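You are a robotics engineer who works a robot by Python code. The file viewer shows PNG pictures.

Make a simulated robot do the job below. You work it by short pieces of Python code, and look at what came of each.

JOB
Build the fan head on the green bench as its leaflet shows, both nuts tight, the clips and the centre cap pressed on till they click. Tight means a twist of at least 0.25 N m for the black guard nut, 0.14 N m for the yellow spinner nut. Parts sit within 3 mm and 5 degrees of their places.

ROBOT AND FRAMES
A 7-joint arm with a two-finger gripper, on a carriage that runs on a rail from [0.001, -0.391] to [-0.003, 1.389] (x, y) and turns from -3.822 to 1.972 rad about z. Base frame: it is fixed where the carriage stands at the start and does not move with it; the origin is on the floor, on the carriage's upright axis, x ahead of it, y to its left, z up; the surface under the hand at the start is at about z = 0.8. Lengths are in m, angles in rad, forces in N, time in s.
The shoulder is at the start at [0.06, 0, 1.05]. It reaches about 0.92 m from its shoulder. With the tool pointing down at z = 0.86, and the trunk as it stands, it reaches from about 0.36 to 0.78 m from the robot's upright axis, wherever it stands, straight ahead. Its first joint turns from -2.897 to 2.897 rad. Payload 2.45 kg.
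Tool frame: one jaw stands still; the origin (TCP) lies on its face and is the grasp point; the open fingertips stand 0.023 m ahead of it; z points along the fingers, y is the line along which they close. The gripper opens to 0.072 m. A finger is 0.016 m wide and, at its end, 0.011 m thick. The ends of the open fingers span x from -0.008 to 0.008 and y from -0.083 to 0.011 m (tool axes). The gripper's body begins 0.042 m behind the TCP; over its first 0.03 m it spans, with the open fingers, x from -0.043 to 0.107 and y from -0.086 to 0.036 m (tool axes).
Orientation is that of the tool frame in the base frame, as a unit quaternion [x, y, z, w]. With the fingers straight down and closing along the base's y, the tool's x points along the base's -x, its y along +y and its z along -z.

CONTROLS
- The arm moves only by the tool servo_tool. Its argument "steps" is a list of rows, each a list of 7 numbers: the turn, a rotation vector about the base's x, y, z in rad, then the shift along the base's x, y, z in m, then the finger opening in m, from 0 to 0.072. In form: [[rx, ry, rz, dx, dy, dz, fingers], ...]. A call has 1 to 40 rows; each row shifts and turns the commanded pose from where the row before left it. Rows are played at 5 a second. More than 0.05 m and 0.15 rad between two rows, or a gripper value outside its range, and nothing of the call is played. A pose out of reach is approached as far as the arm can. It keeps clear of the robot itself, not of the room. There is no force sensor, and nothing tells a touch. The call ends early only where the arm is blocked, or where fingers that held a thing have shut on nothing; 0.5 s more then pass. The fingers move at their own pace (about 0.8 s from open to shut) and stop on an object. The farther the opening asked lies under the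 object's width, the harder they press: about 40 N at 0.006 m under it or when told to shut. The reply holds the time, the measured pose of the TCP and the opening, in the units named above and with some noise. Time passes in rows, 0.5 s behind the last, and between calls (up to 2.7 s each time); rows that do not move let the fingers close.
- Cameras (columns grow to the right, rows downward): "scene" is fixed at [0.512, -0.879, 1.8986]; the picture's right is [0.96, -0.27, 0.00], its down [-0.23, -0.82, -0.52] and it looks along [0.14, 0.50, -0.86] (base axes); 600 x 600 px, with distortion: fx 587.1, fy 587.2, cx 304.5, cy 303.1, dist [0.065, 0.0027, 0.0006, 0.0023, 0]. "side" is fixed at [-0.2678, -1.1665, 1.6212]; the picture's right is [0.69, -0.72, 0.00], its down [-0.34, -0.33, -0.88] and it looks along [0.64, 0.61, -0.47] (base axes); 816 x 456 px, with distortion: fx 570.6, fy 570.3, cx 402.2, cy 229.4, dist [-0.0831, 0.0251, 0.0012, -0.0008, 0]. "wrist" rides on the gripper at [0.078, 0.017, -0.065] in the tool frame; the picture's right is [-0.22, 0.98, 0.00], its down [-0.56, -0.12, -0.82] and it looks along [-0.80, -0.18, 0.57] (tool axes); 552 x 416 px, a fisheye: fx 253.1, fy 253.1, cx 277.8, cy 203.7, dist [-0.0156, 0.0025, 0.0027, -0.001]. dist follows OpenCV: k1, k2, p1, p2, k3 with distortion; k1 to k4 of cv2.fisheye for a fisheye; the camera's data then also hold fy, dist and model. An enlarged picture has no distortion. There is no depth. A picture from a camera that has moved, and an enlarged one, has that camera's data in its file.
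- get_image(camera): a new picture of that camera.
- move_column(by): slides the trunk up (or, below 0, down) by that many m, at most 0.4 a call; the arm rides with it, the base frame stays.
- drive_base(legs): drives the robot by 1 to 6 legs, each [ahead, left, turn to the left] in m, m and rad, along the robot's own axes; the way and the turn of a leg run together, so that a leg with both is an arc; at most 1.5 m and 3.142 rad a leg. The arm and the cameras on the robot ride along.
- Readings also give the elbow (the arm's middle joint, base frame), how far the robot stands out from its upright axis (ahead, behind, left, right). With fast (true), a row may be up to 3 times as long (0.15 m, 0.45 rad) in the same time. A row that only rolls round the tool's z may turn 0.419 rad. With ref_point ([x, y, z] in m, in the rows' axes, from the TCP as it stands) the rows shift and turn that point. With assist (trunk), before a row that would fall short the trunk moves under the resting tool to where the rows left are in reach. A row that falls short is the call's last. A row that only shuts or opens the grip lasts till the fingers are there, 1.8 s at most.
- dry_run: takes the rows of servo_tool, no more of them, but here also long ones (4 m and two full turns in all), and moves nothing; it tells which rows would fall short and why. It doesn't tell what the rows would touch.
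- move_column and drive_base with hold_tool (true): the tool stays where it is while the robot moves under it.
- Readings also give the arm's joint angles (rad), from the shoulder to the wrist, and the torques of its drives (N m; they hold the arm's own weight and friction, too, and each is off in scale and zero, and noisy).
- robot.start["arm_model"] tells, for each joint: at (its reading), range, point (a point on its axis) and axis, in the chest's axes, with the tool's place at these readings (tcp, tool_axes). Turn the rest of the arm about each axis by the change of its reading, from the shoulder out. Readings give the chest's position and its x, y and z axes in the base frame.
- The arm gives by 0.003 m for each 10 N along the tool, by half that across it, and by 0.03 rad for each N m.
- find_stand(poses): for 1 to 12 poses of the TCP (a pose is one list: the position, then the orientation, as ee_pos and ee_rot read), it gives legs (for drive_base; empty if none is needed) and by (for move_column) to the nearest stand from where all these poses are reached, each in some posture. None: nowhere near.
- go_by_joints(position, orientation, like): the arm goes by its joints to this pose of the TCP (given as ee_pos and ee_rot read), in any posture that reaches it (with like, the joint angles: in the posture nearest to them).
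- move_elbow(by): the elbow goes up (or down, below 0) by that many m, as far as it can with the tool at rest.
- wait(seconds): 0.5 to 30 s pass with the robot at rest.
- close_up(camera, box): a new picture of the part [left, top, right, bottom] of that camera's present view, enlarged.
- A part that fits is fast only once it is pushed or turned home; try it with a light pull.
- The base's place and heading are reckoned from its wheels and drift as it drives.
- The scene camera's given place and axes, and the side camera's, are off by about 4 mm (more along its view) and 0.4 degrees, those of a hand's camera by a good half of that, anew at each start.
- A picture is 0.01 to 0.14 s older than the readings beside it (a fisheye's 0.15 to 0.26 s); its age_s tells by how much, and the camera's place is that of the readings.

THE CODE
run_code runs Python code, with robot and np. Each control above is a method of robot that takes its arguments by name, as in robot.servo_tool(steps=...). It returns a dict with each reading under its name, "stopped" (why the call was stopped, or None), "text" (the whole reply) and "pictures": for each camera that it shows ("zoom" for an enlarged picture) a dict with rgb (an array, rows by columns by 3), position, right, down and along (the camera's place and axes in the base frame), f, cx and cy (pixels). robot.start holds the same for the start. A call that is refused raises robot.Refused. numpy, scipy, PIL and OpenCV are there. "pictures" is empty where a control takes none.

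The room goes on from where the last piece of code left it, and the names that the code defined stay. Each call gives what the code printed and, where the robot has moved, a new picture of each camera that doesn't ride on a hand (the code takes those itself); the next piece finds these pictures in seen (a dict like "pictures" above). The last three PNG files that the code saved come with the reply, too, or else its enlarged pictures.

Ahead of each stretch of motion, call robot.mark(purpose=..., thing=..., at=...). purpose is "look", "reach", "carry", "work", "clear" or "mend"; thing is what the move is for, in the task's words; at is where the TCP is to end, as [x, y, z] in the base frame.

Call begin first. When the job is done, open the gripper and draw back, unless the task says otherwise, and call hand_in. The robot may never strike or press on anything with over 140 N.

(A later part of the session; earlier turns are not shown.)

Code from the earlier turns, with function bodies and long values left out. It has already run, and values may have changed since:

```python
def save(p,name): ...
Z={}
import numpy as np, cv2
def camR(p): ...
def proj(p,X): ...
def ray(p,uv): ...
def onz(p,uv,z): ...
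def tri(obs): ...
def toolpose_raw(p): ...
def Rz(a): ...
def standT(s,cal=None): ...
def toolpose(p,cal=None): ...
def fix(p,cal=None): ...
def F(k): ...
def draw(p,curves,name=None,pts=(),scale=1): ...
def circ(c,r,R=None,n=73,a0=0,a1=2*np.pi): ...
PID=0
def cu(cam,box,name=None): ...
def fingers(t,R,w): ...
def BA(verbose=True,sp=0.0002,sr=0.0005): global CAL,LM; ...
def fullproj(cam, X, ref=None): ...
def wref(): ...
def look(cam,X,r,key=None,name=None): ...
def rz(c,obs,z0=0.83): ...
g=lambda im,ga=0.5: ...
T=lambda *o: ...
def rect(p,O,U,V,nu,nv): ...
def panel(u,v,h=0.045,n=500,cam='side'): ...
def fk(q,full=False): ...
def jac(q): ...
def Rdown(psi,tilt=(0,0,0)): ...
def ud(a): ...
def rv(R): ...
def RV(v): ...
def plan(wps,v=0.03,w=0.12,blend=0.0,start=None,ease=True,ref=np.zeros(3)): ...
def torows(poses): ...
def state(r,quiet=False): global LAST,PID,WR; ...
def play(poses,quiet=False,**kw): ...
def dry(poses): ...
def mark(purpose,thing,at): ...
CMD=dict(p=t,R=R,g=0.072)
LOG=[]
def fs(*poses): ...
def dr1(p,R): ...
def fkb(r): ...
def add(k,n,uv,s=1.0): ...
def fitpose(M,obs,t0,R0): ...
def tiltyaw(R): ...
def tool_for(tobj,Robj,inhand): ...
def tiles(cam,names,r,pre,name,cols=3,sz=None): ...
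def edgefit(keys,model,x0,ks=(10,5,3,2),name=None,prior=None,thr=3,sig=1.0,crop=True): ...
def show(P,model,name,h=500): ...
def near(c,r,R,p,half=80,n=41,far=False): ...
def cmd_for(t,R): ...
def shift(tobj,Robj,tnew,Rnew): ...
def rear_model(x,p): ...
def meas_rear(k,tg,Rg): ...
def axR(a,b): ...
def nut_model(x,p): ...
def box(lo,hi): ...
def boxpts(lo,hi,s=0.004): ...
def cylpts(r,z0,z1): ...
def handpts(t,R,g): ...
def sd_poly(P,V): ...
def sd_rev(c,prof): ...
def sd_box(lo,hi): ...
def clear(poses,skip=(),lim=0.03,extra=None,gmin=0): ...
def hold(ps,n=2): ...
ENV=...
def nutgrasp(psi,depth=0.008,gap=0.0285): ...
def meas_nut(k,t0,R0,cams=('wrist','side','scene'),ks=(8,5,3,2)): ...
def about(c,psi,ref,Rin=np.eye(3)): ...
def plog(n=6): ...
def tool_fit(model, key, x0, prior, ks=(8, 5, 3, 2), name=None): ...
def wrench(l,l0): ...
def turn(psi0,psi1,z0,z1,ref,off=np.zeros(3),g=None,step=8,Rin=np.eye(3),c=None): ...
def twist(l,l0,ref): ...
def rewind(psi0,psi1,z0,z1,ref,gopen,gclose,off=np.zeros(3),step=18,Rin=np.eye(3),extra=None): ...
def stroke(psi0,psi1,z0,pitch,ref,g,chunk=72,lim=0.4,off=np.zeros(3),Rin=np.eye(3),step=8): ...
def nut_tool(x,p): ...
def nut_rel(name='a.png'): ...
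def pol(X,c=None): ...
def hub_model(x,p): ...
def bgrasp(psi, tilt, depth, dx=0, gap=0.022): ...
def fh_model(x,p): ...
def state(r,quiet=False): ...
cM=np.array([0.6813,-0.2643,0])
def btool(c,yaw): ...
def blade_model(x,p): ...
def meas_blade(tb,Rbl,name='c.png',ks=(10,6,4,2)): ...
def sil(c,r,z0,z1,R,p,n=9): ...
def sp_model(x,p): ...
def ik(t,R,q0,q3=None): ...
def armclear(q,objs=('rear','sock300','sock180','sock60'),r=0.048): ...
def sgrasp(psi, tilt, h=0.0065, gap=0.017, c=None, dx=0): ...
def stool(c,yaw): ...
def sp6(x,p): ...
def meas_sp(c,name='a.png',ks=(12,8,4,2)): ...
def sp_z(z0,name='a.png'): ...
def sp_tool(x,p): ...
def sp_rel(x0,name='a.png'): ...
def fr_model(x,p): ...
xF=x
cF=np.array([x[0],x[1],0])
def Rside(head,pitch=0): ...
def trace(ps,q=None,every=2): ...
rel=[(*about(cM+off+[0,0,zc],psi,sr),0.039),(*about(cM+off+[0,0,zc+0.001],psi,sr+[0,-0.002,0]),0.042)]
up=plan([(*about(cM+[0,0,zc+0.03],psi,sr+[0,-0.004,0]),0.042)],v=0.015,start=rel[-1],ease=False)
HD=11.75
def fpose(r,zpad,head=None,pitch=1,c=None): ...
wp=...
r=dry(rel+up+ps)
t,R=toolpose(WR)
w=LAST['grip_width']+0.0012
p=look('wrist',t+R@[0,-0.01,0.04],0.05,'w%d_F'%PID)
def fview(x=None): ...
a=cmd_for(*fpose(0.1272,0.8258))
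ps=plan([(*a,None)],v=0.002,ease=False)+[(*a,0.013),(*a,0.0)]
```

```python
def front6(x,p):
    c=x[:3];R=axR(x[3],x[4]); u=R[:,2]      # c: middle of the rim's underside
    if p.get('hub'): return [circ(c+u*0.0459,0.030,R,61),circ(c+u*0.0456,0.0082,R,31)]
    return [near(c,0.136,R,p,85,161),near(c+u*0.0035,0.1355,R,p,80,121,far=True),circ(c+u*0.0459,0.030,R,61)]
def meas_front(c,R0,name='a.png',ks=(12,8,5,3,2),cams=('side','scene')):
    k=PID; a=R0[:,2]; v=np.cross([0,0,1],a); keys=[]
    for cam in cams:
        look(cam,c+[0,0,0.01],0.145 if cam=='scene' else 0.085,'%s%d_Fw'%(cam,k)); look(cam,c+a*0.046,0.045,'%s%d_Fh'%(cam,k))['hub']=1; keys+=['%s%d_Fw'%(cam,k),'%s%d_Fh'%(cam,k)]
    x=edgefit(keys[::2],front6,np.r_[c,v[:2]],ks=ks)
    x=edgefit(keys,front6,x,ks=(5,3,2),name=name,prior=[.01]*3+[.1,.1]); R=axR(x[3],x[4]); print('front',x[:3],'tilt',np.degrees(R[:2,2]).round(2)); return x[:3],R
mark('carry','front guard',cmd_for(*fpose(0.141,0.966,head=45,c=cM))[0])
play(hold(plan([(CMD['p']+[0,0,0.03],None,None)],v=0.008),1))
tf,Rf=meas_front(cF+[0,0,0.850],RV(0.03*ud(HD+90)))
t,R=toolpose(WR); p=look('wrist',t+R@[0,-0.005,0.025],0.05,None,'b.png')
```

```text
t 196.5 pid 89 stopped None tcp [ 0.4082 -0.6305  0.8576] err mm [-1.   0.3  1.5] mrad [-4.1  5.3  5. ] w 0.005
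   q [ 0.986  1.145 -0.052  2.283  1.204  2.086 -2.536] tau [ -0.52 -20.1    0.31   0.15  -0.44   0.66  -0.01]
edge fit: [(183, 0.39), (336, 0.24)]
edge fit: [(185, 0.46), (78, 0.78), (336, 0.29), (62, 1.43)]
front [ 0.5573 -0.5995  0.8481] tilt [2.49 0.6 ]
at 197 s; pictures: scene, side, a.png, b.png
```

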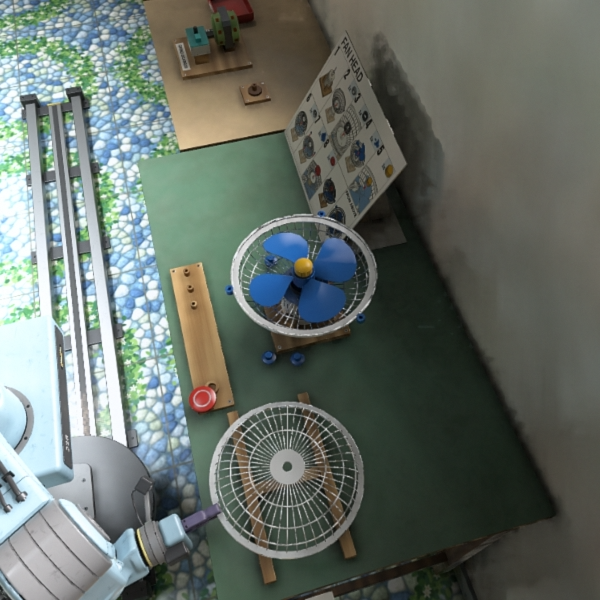

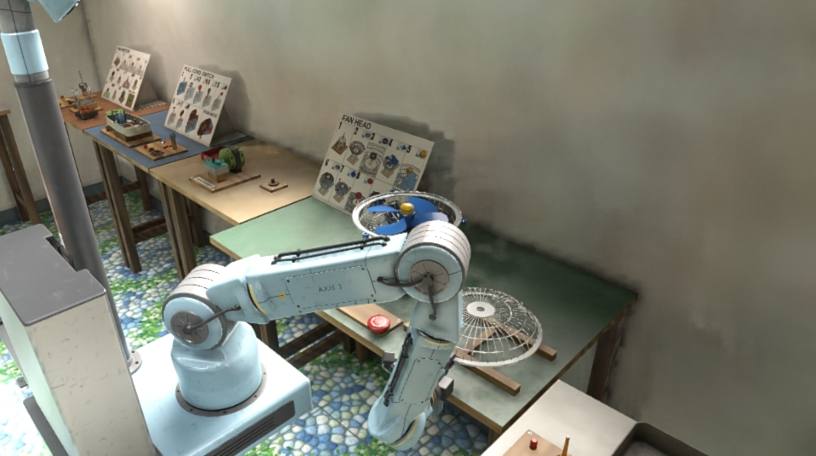

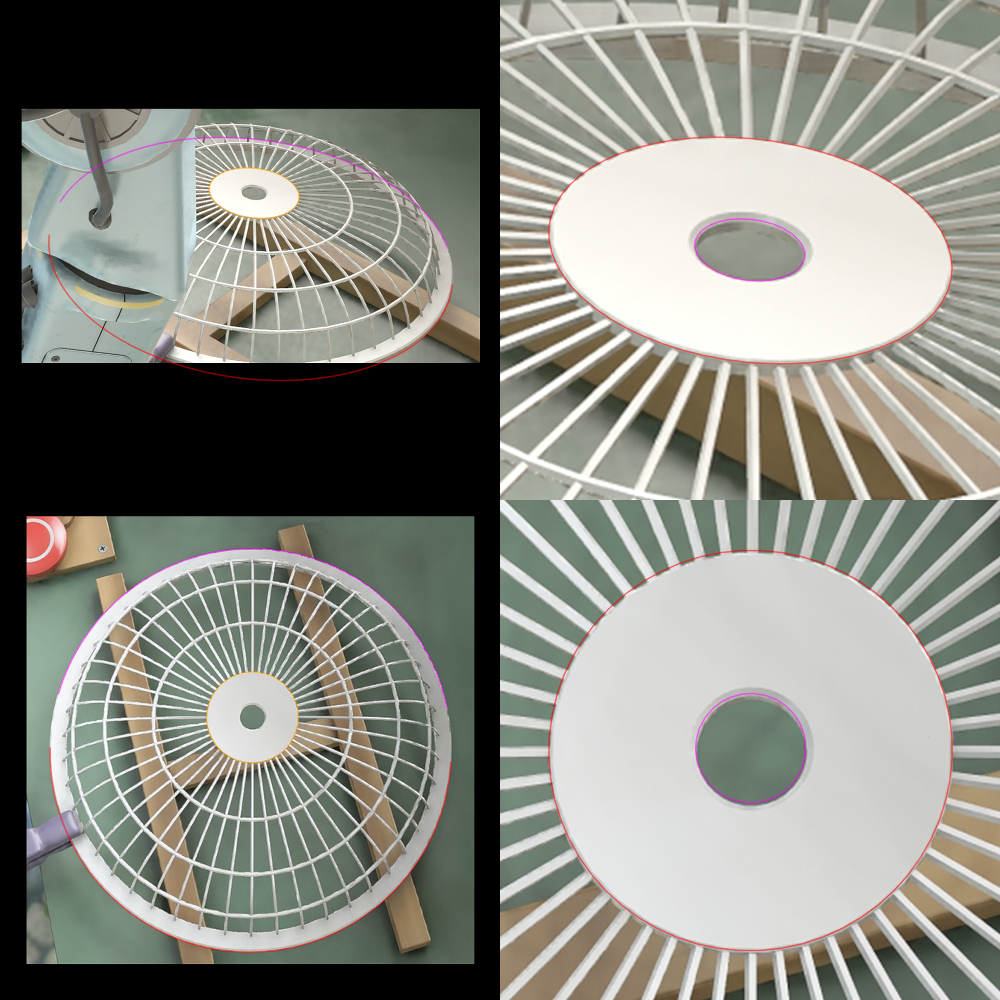

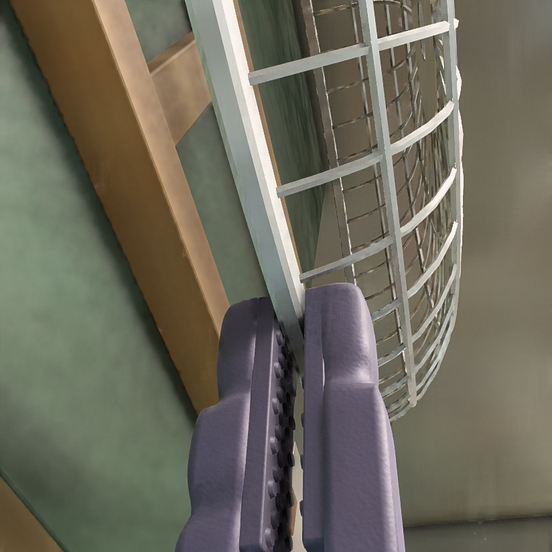

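```python
def front6(x,p):
    c=x[:3];R=axR(x[3],x[4]); u=R[:,2]
    if p.get('hub'): return [circ(c+u*0.0456,0.030,R,61),circ(c+u*0.0452,0.0082,R,31)]
    return [near(c,0.136,R,p,85,161),near(c+u*0.0035,0.1355,R,p,80,121,far=True),circ(c+u*0.0456,0.030,R,61)]
t,R=toolpose(WR); f_in=(R.T@(tf-t),R.T@Rf); print(f_in[0])
HP_=56.5; YF=HP_-HD
def ftool(c,yaw): return cmd_for(*tool_for(c,Rz(np.radians(yaw)),f_in))
ENV.pop('front'); cP=cM-0.016*ud(HP_)
FP=np.vstack([circ([0,0,z],r,n=97) for r,z in ((0.136,0),(0.125,0),(0.118,0.022),(0.097,0.037),(0.065,0.041),(0.03,0.042),(0.009,0.042))])
wp=[(*ftool([0.565,-0.58,0.97],12),None),(*ftool([0.59,-0.50,1.022],25),None),(*ftool(cP+[-0.012,-0.03,1.022],YF),None),(*ftool(cP+[0,0,1.01],YF),None),(*ftool(cP+[0,0,0.974],YF),None)]
ps=plan(wp,v=0.02,w=0.08,blend=1.5,ref=f_in[0]); clear(ps,extra=f_in[0]+FP@f_in[1].T,gmin=0.005); trace(ps,every=5); r=dry(ps)
```

```text
[-0.0005 -0.0059  0.1511]
clear: rear/mov 3.8@27, sock180/held 12.0@27, sock300/held 12.0@27, rear/held 12.0@27, blade/held 13.7@27, rear/fix 15.9@27, table/body 20.7@2, sock60/held 22.1@27, spinner/held 26.0@27 | rows 28
0 [ 0.99  1.13 -0.05  2.28  1.19  2.08 -2.52] 0.0 0.0 [ 0.232 -0.67   0.865]
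5 [ 1.    0.91 -0.04  2.26  1.1   1.98 -2.25] 0.0 0.0 [ 0.251 -0.704  0.944]
10 [ 0.91  0.76 -0.03  2.21  1.01  1.95 -2.04] 0.0 0.0 [ 0.3   -0.705  1.005]
15 [ 0.73  0.73 -0.02  2.16  1.03  1.93 -1.95] 0.0 0.0 [ 0.368 -0.666  1.021]
20 [ 0.53  0.76 -0.02  2.07  1.08  1.9  -1.87] 0.0 0.0 [ 0.441 -0.613  1.021]
25 [ 0.38  0.85 -0.01  2.    1.18  1.87 -1.88] 0.0 0.0 [ 0.488 -0.556  0.992]
27 [ 0.38  0.89 -0.01  1.99  1.17  1.88 -1.91] 0.0 0.0 [ 0.488 -0.556  0.973]
every row is in reach
at 197 s; pictures: scene, side
```

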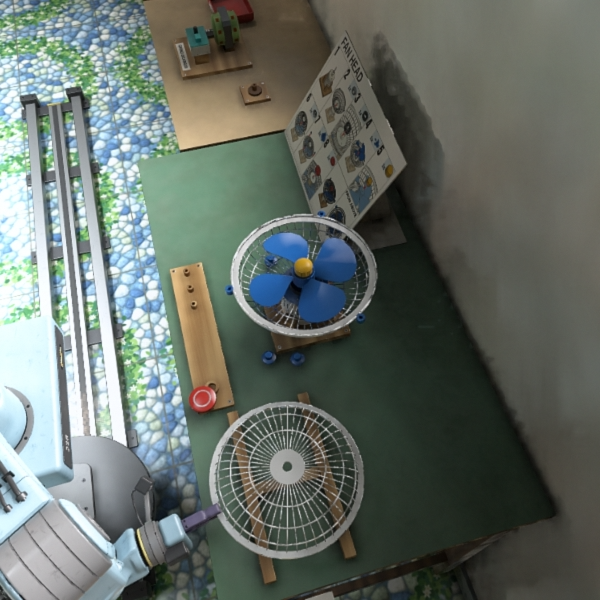

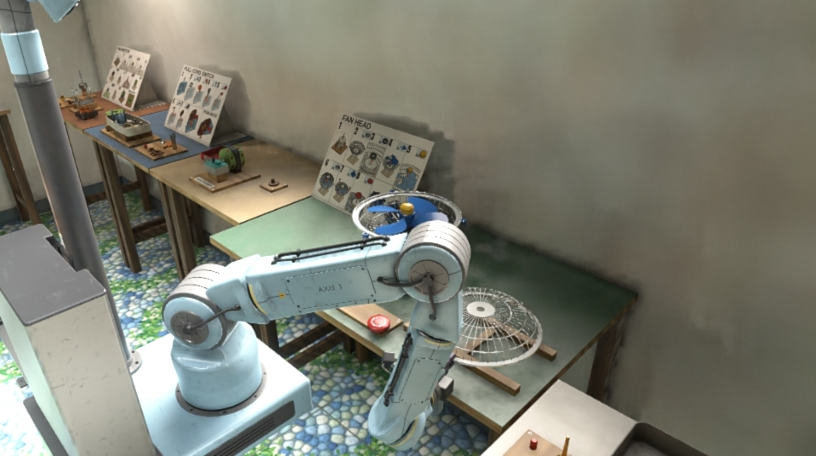

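```python
SK={a:cM+0.1466*ud(a+0.2)+[0,0,0.9612] for a in (60,180,300)}
def sk_model(x,p): return [circ(x[:3],x[3],None,41),circ(x[:3],x[4],None,31)]
for a in SK: look('scene',SK[a],0.02,'sc_K%d'%a); look('side',SK[a],0.02,'si_K%d'%a)
look('scene',cM+[0,0,0.96],0.16,'sc_rim')
def rim_model(x,p):
    c=np.r_[x[:2],0.961]; return [near(c,x[2],None,p,80,161,far=True),near(c-[0,0,0.008],x[2],None,p,80,161)]+[circ(c+x[4]*ud(a+np.degrees(x[3])),0.0078,None,31) for a in SK]
xr=edgefit(['sc_rim','sc_K60','sc_K180','sc_K300'],rim_model,[cM[0],cM[1],0.1397,0.003,0.1466],ks=(6,4,2)); print(xr)
draw(F('sc_rim'),rim_model(xr,F('sc_rim')),'b.png',scale=1.3)
play(hold(ps,2))
t,R=toolpose(WR); print(t+R@f_in[0]); tf,Rf=meas_front(t+R@f_in[0],R@f_in[1])
p=look('wrist',t+R@[0,-0.005,0.03],0.06,'w%d_F'%PID,'c.png')
```

```text
edge fit: [(398, 0.44), (46, 0.48), (35, 0.66), (53, 0.43)]
[ 0.6818 -0.2639  0.1401  0.0039  0.1461]
t 203.0 pid 90 stopped None tcp [ 0.5875 -0.4055  0.9784] err mm [-1.2 -0.5  1.7] mrad [ 0.3 -0.9  4.4] w 0.005
   q [ 0.37   0.885 -0.026  1.99   1.166  1.892 -1.915] tau [ -0.06 -21.89   0.4   -5.47   0.34   1.05  -0.02]
[ 0.6709 -0.2779  0.9757]
edge fit: [(165, 0.45), (305, 0.42)]
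edge fit: [(161, 0.46), (7, 0.95), (289, 0.33), (86, 0.6)]
front [ 0.6713 -0.2794  0.9751] tilt [0.06 0.22]
at 203 s; pictures: scene, side, b.png, a.png, c.png
```

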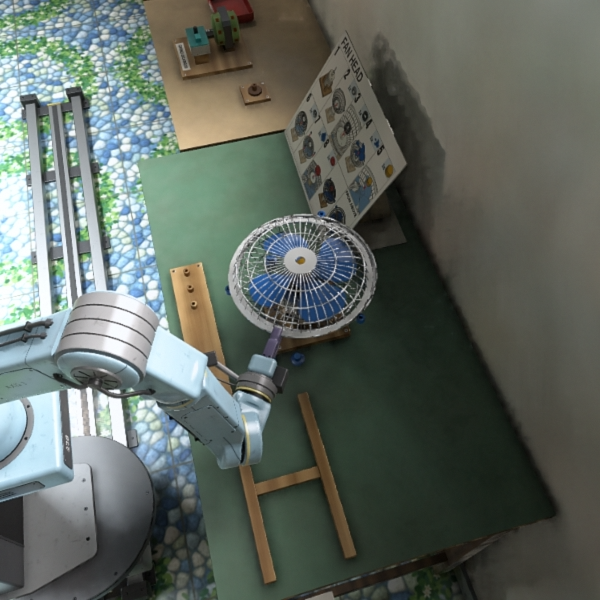

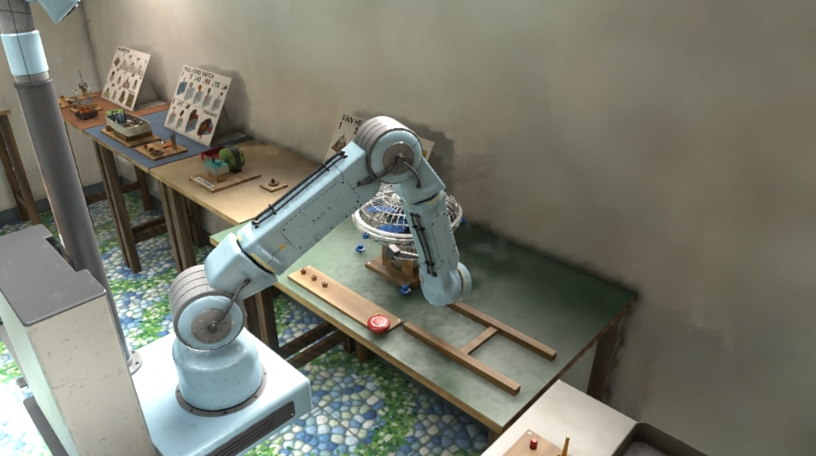

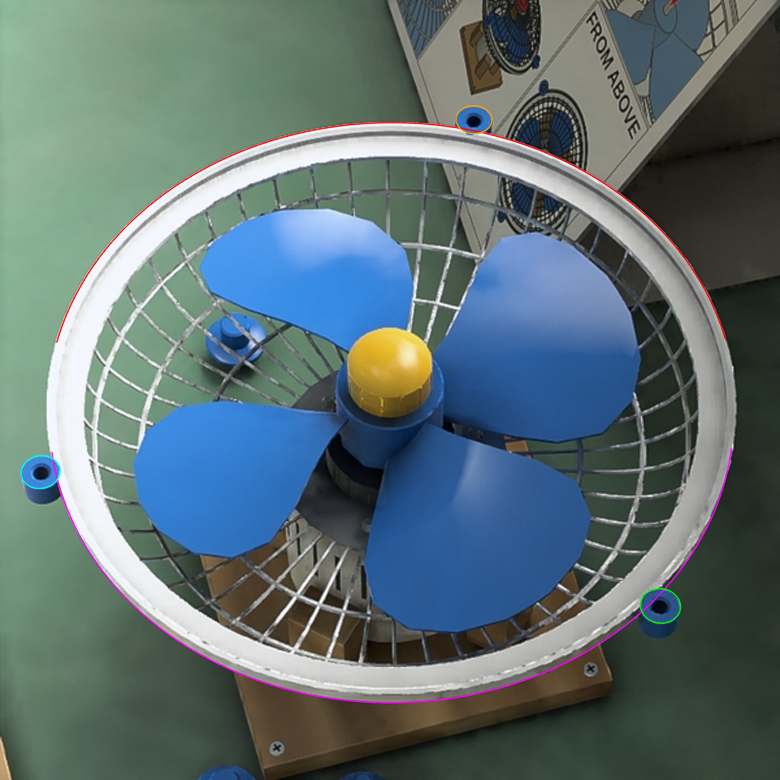

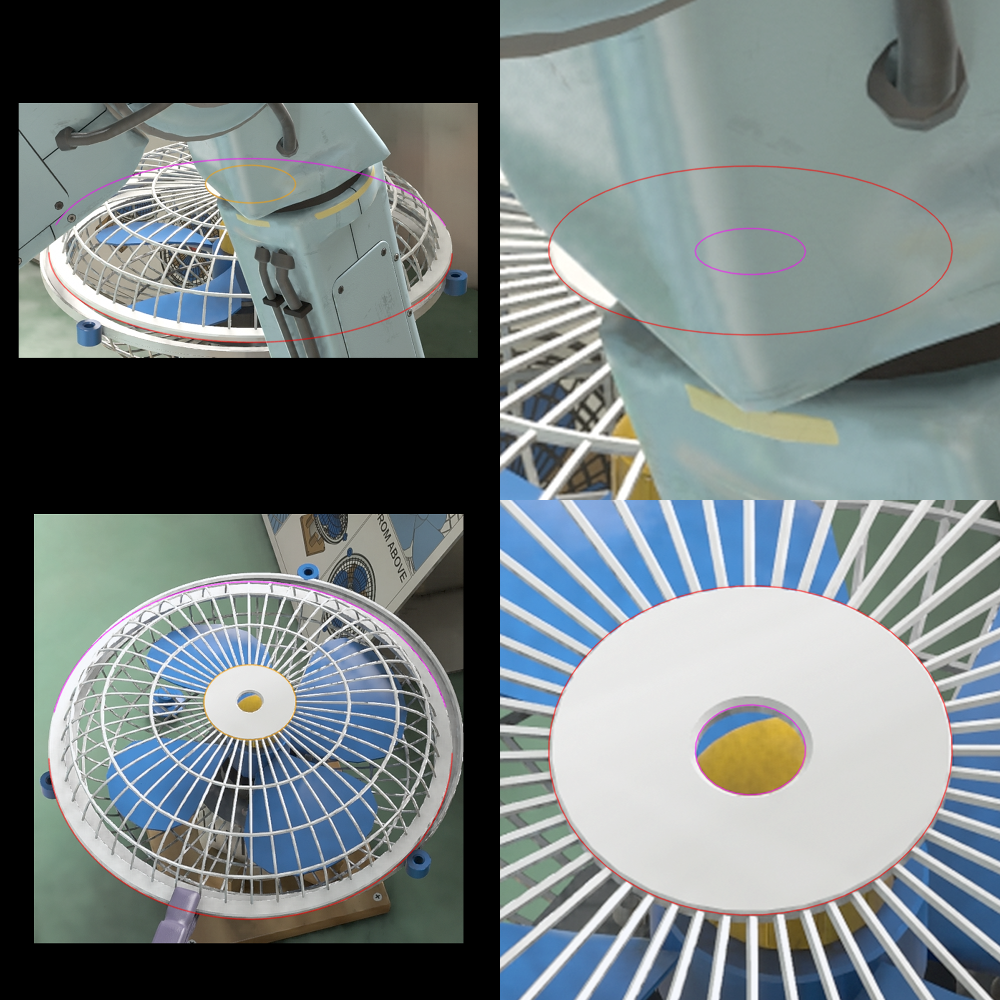

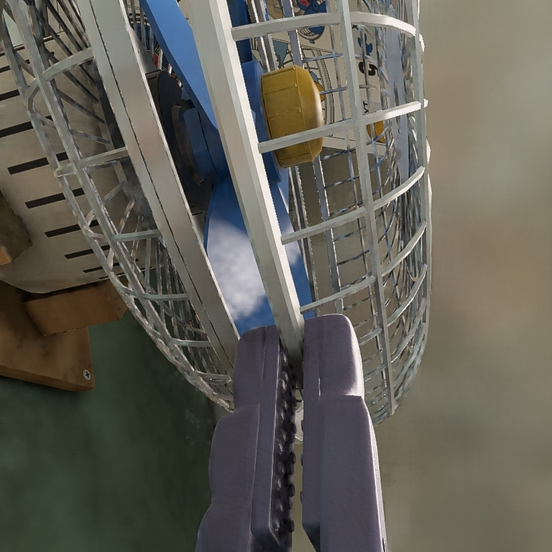

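```python
cK=np.array([xr[0],xr[1],0]); cP=cK-0.0162*ud(HP_)
d=cP+[0,0,0.9622]-tf; print(d)
ps=plan([(CMD['p']+d*[1,1,0.3],None,None),(CMD['p']+d,None,None)],v=0.004,ease=False)
ps=hold(ps,1)+[(ps[-1][0],ps[-1][1],0.036)]+[(ps[-1][0]+[0,0,0.003],ps[-1][1],0.036)]
play(hold(ps,2))
tf,Rf=meas_front(cP+[0,0,0.9615],RV(0.02*ud(HP_+90)))
t,R=toolpose(WR); print('tip',pol(t+R@[0,0,0.023],cK),'offset',pol(tf,cK)); p=look('wrist',t+R@[0,-0.01,0.03],0.06,'w%d_F'%PID,'c.png')
```

```text
[ 0.0016  0.002  -0.0129]
t 205.2 pid 91 stopped None tcp [ 0.5893 -0.4035  0.9687] err mm [-1.  -0.6  1.8] mrad [ 0.5 -1.2  3.4] w 0.0359
   q [ 0.368  0.908 -0.019  1.983  1.173  1.888 -1.93 ] tau [ -0.41 -21.46  -0.12  -5.01   0.1    0.76   0.04]
edge fit: [(145, 0.55), (309, 0.34)]
edge fit: [(159, 0.6), (10, 0.64), (296, 0.31), (88, 0.56)]
front [ 0.6736 -0.2772  0.9607] tilt [0.95 1.49]
tip [143.3 236.2 969.2] offset [ 15.7 238.1 960.7]
at 205 s; pictures: scene, side, a.png, c.png
```

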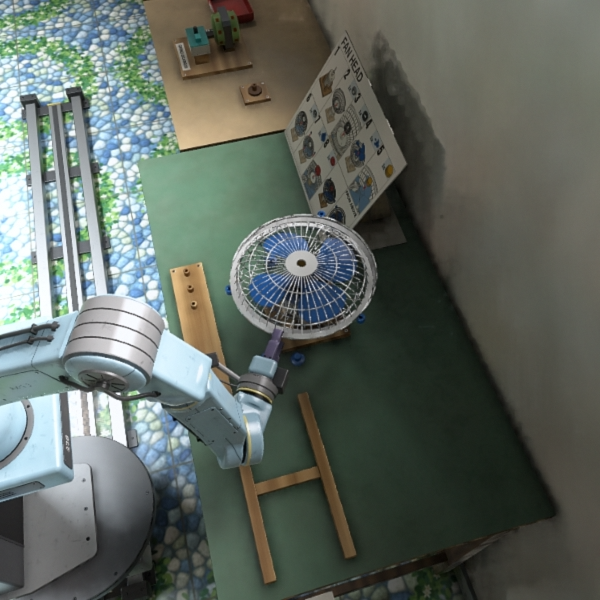

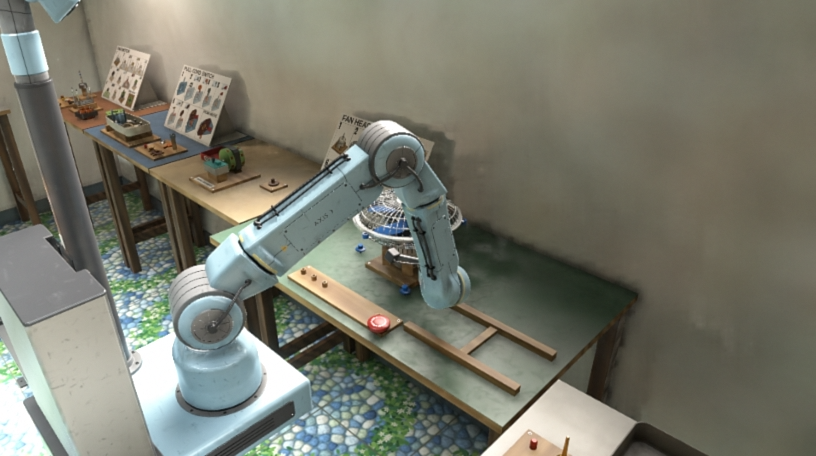

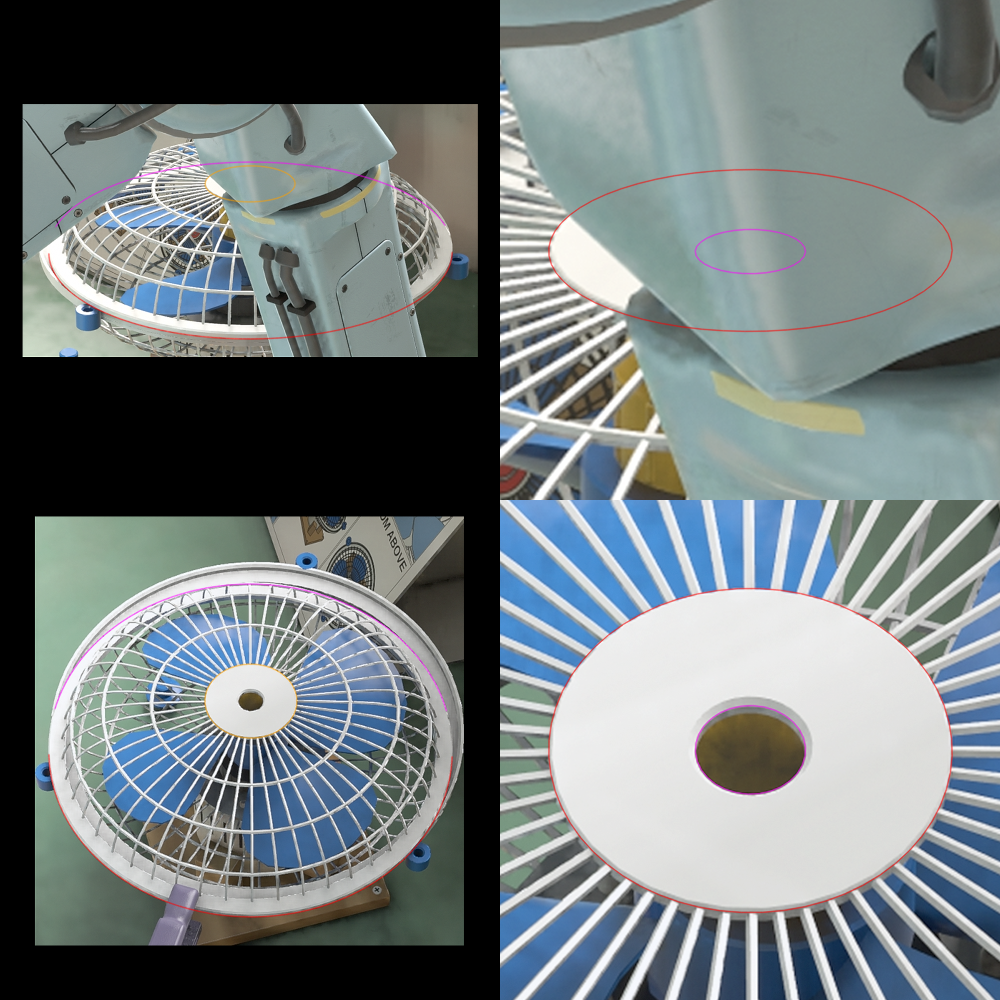

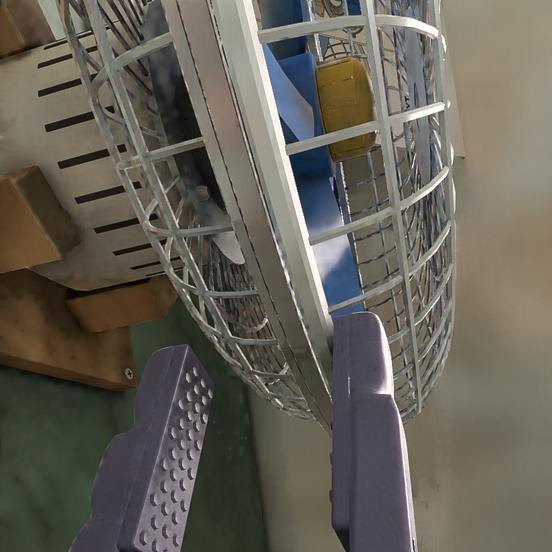

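```python
L1=LOG[-1]; p1=CMD['p']+0.0138*ud(58)+[0,0,0.0005]
mark('work','front guard',p1)
ps=plan([(p1,None,None)],v=0.002,ease=False); clear(ps)
play(hold(ps,2)); print(wrench(LOG[-1],L1))
tf,Rf=meas_front(cK-0.002*ud(58)+[0,0,0.9585],RV(0.005*ud(HP_+90)))
t,R=toolpose(WR); print('tip',pol(t+R@[0,0,0.023],cK),'offset',pol(tf,cK)); p=look('wrist',t+R@[0,-0.01,0.03],0.06,'w%d_F'%PID,'c.png')
```

```text
clear: rear/mov 3.7@6, rear/fix 5.5@0 | rows 7
t 207.1 pid 92 stopped None tcp [ 0.5962 -0.3926  0.9701] err mm [-1.4 -1.3  2.8] mrad [0.1 1.4 1.6] w 0.0359
   q [ 0.342  0.908 -0.017  1.974  1.208  1.874 -1.915] tau [ -0.32 -22.03  -0.09  -5.13   0.11   0.78   0.04]
[-0.1335 -0.0318  1.2341 -0.1644  0.1094 -0.0199]
edge fit: [(175, 0.62), (254, 0.72)]
edge fit: [(176, 0.62), (9, 0.81), (265, 0.76), (34, 0.66)]
front [ 0.679  -0.2685  0.9613] tilt [-0.52  1.03]
tip [130.4 236.  970.7] offset [  5.4 237.7 961.3]
at 207 s; pictures: scene, side, a.png, c.png
```

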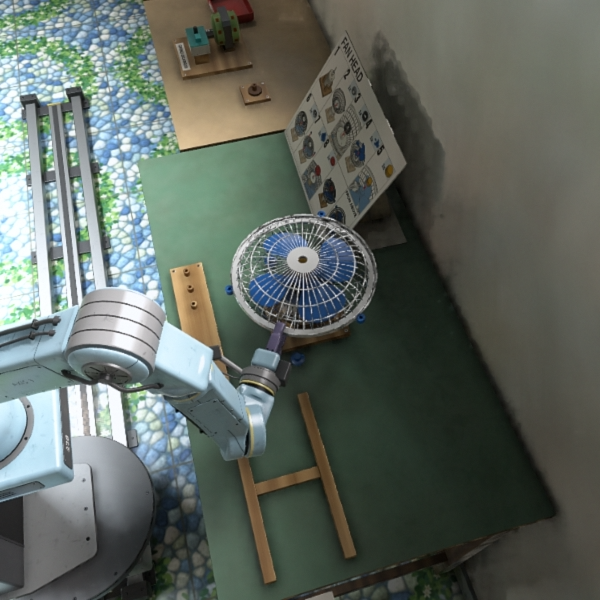

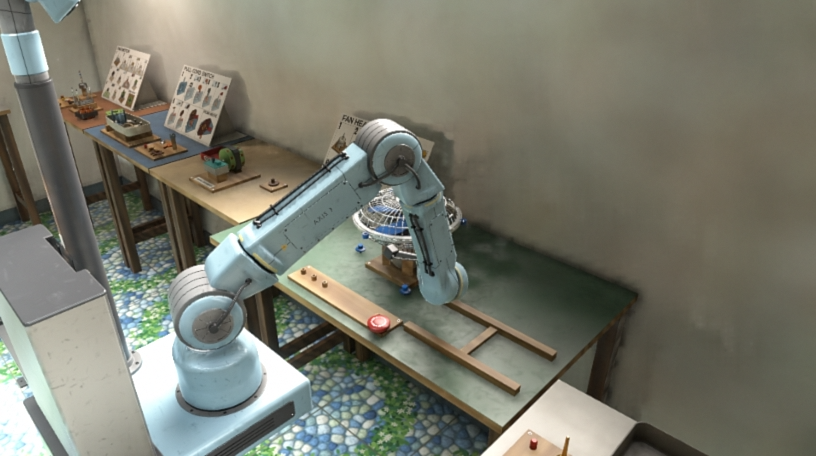

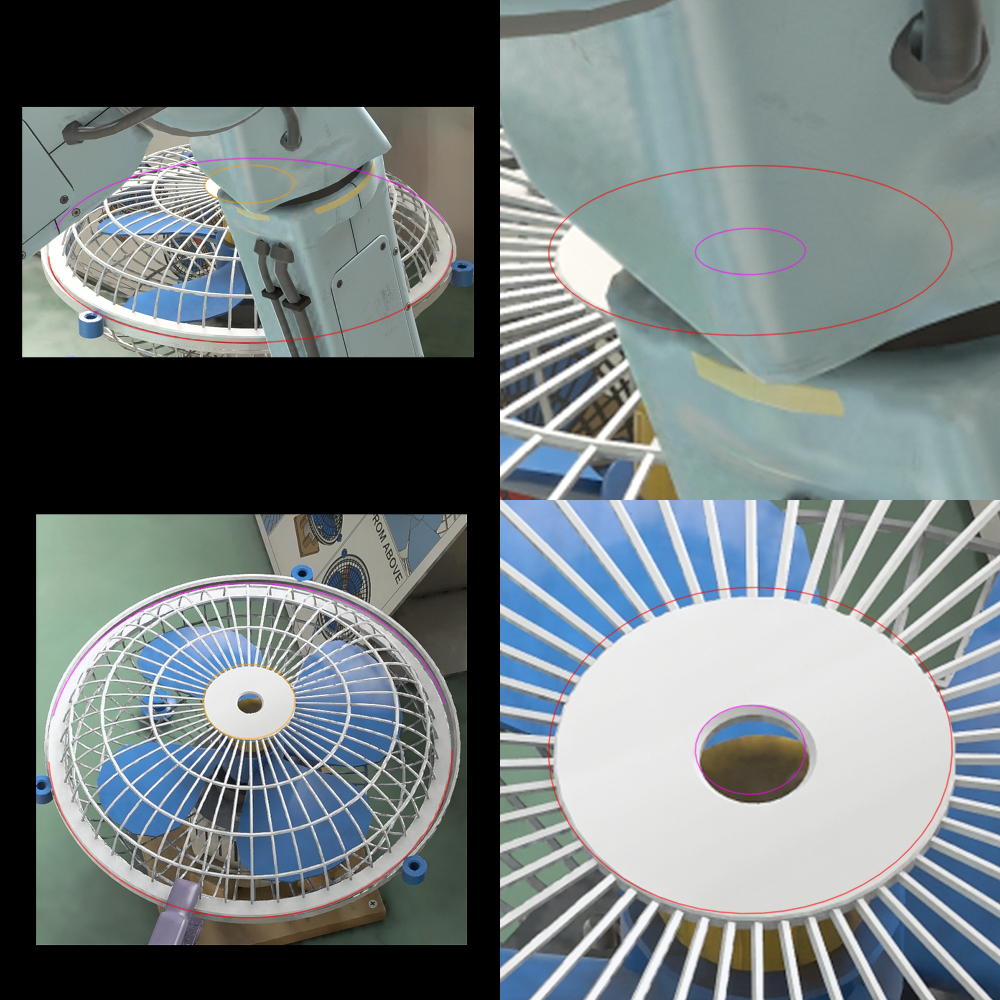

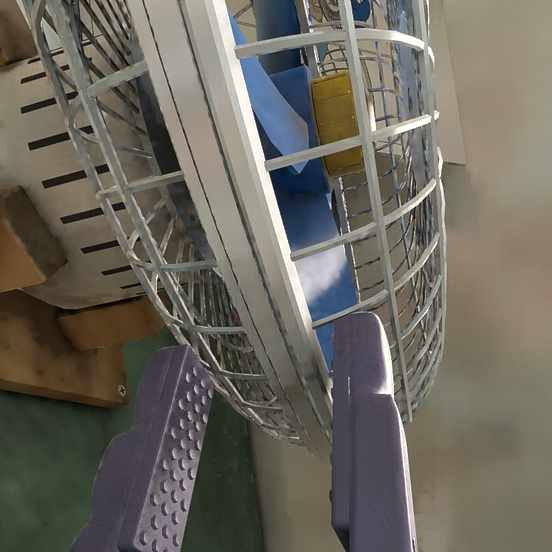

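```python
def hub_xy(z,x0,name=None,cam='scene'):
    k='%s%d_Fh'%(cam,PID); look(cam,np.r_[x0,z],0.045,k)
    x=edgefit([k],lambda x,p:[circ(np.r_[x,z],0.030,None,61),circ(np.r_[x,z-0.0004],0.0082,None,31)],x0,ks=(16,10,6,3,2),name=name); return x
x=hub_xy(0.9595+0.0456,[0.679,-0.268]); c=np.r_[x,0]-0.0456*np.radians(0.9)*ud(58); print(pol(c,cK))
d=cK-c; d*=(np.linalg.norm(d)-0.0003)/np.linalg.norm(d); print(d); assert np.linalg.norm(d)<0.006
L1=LOG[-1]
ps=plan([(CMD['p']+d-[0,0,0.002],None,0.046)],v=0.0012,ease=False); ps=[(p,R,0.046) for p,R,_ in ps]; clear(ps)
play(hold(ps,2)); print(wrench(LOG[-1],L1))
t,R=toolpose(WR); print('tip',pol(t+R@[0,0,0.023],cK)); p=look('wrist',t+R@[0,-0.01,0.03],0.06,'w%d_F'%PID,'c.png')
x=hub_xy(0.9572+0.0456,cK[:2],'a.png'); print(pol(np.r_[x,0],cK))
```

```text
edge fit: [(77, 0.71)]
[  5.9 237.3   0. ]
[0.0031 0.0048 0.    ]
clear: rear/fix 3.6@4, rear/mov 8.7@4 | rows 5
t 208.6 pid 93 stopped None tcp [ 0.598  -0.3859  0.9692] err mm [-2.7  0.5  3.9] mrad [0.6 0.7 4.9] w 0.046
   q [ 0.33   0.911 -0.014  1.972  1.222  1.868 -1.915] tau [ -0.28 -21.8   -0.12  -5.27   0.14   0.78   0.04]
[ 0.6749 -0.2491 -0.6193  0.0832 -0.0574  0.0931]
tip [123.9 235.  969.8]
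edge fit: [(89, 0.44)]
[  1.4 240.8   0. ]
at 209 s; pictures: scene, side, c.png, a.png
```

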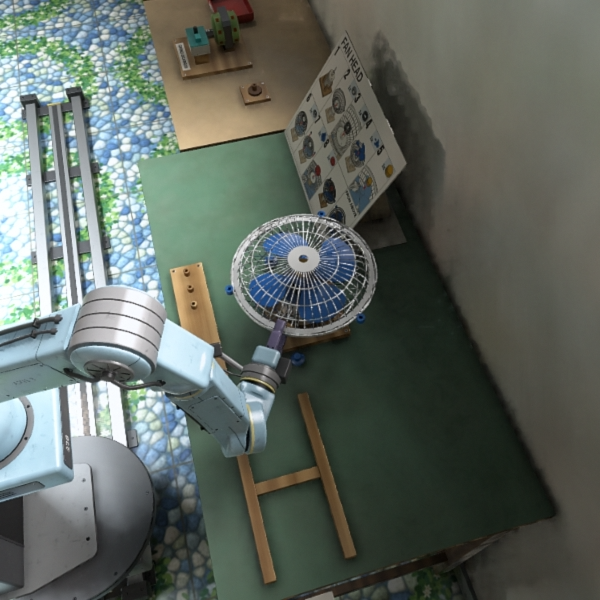

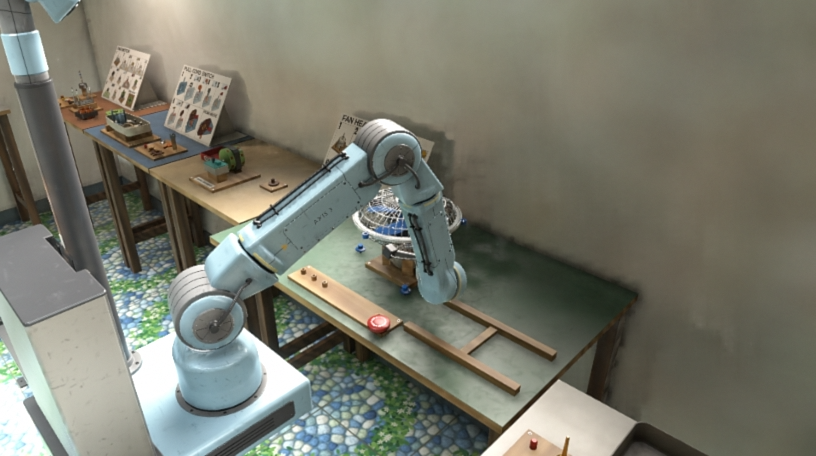

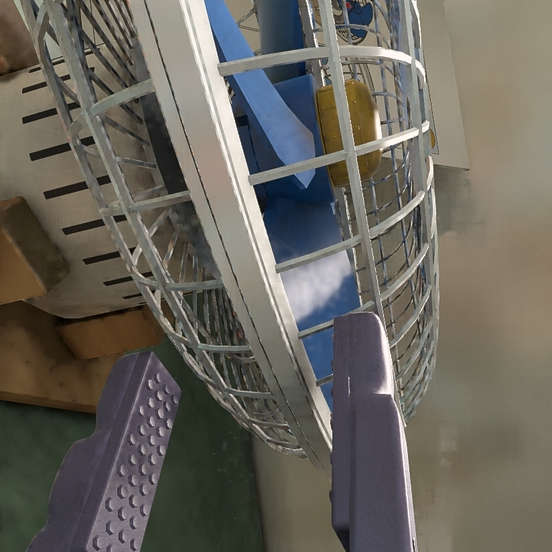

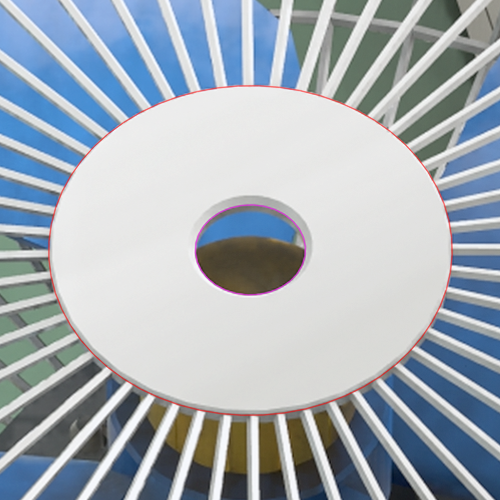

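```python
a=look('side',LM['C1']-[0,0,0.012],0.02,'si_C1');b=look('side',LM['C2']-[0,0,0.012],0.02,'si_C2')
save(cv2.resize(g(np.hstack([a['rgb'][80:380,258:558],b['rgb'][80:380,258:558]]),0.7),None,fx=2,fy=2,interpolation=cv2.INTER_CUBIC),'a.png')
a=look('scene',LM['C3']-[0,0,0.012],0.02,'sc_C3'); save(g(WR['rgb'],0.7),'b.png')
a=look('wrist',LM['C2']-[0,0,0.012],0.025,'w93_C2');b=look('wrist',LM['C3']-[0,0,0.012],0.025,'w93_C3'); save(g(np.hstack([a['rgb'],b['rgb']]),0.7),'c.png')
print(F('si_C1')['f']/((LM['C1']-F('si_C1')['position'])@F('si_C1')['along'])/1000)
```

```text
5.3272618784289785
at 209 s; pictures: a.png, b.png, c.png
```

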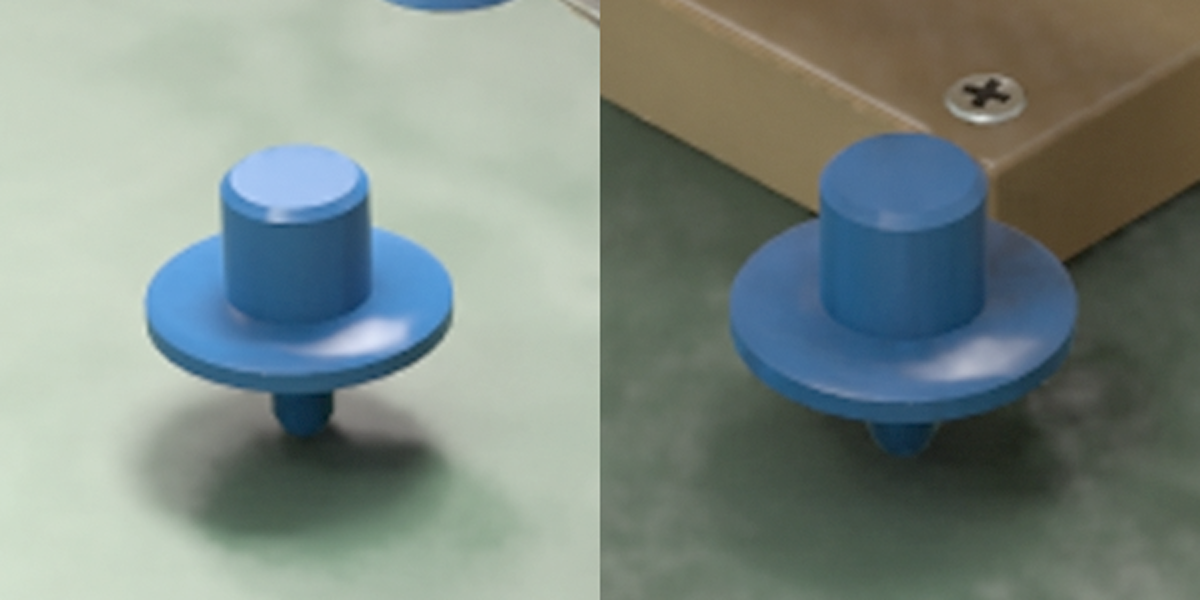

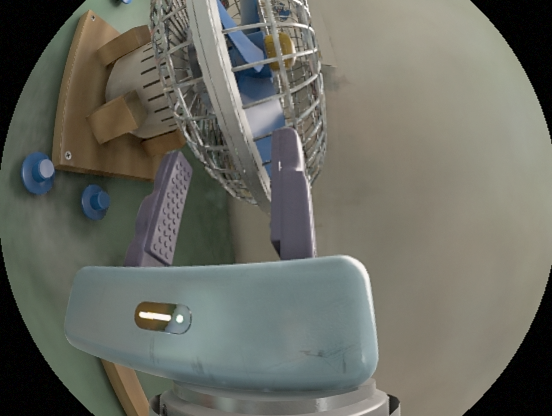

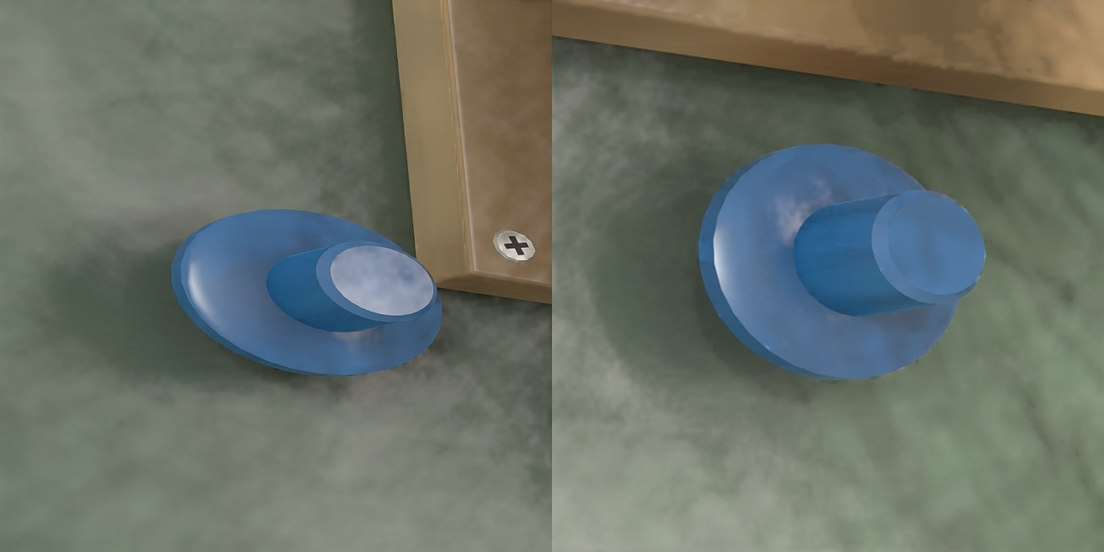

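```python
def clip_full(x,p):
    c=x[:3];R=axR(x[3],x[4]);u=R[:,2]; rt,rh,h1,rf,h2,h3=x[5:11]
    return [circ(c,rt,R,31),near(c-u*h1,rh,R,p,70,21),near(c-u*h2,rf,R,p,135,61),near(c-u*h3,rf,R,p,70,41)]+sil(c,rh,-0.002,-h1+0.001,R,p)
xc={}
x=edgefit(['si_C2','w93_C2','sc_cap','w0_motor'],clip_full,np.r_[LM['C2'],0,0,0.006,0.007,0.0115,0.0143,0.0125,0.0145],ks=(8,5,3,2),name='a.png',prior=[.01]*3+[.003,.003]+[.002]*6); print(x)
x=edgefit(['si_C1','sc_motor','w0_motor'],clip_full,np.r_[LM['C1'],0,0,x[5:]],ks=(8,5,3,2),name='b.png',prior=[.01]*3+[.003,.003]+[.002]*6); print(x); CD=x[5:].copy()
def clip6(x,p): return clip_full(np.r_[x,CD],p)
for n,ks in (('C1',['si_C1','sc_motor','w0_motor']),('C2',['si_C2','sc_cap','w0_motor']),('C3',['sc_C3','si_motor','w46_C3','w0_motor'])):
    xc[n]=edgefit(ks,clip6,np.r_[LM[n],0,0],ks=(8,5,3,2),prior=[.01]*3+[.003,.003],name='c.png' if n=='C3' else None)[:3]; print(n,xc[n])
```

```text
edge fit: [(170, 0.26), (52, 0.9), (144, 0.35), (156, 0.39)]
[ 0.5824 -0.3529  0.8264  0.001  -0.0018  0.007   0.0068  0.0112  0.0145  0.0121  0.0141]
edge fit: [(168, 0.2), (125, 0.27), (160, 0.48)]
[ 0.6445 -0.1197  0.8261  0.0015 -0.001   0.007   0.0069  0.0112  0.0144  0.0121  0.0141]
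edge fit: [(168, 0.24), (125, 0.26), (160, 0.49)]
C1 [ 0.6445 -0.1197  0.8261]
edge fit: [(170, 0.32), (141, 0.3), (167, 0.48)]
C2 [ 0.5824 -0.353   0.8264]
edge fit: [(158, 0.42), (163, 0.57), (169, 0.46), (151, 0.61)]
C3 [ 0.6386 -0.3717  0.8259]
at 209 s; pictures: a.png, b.png, c.png
```

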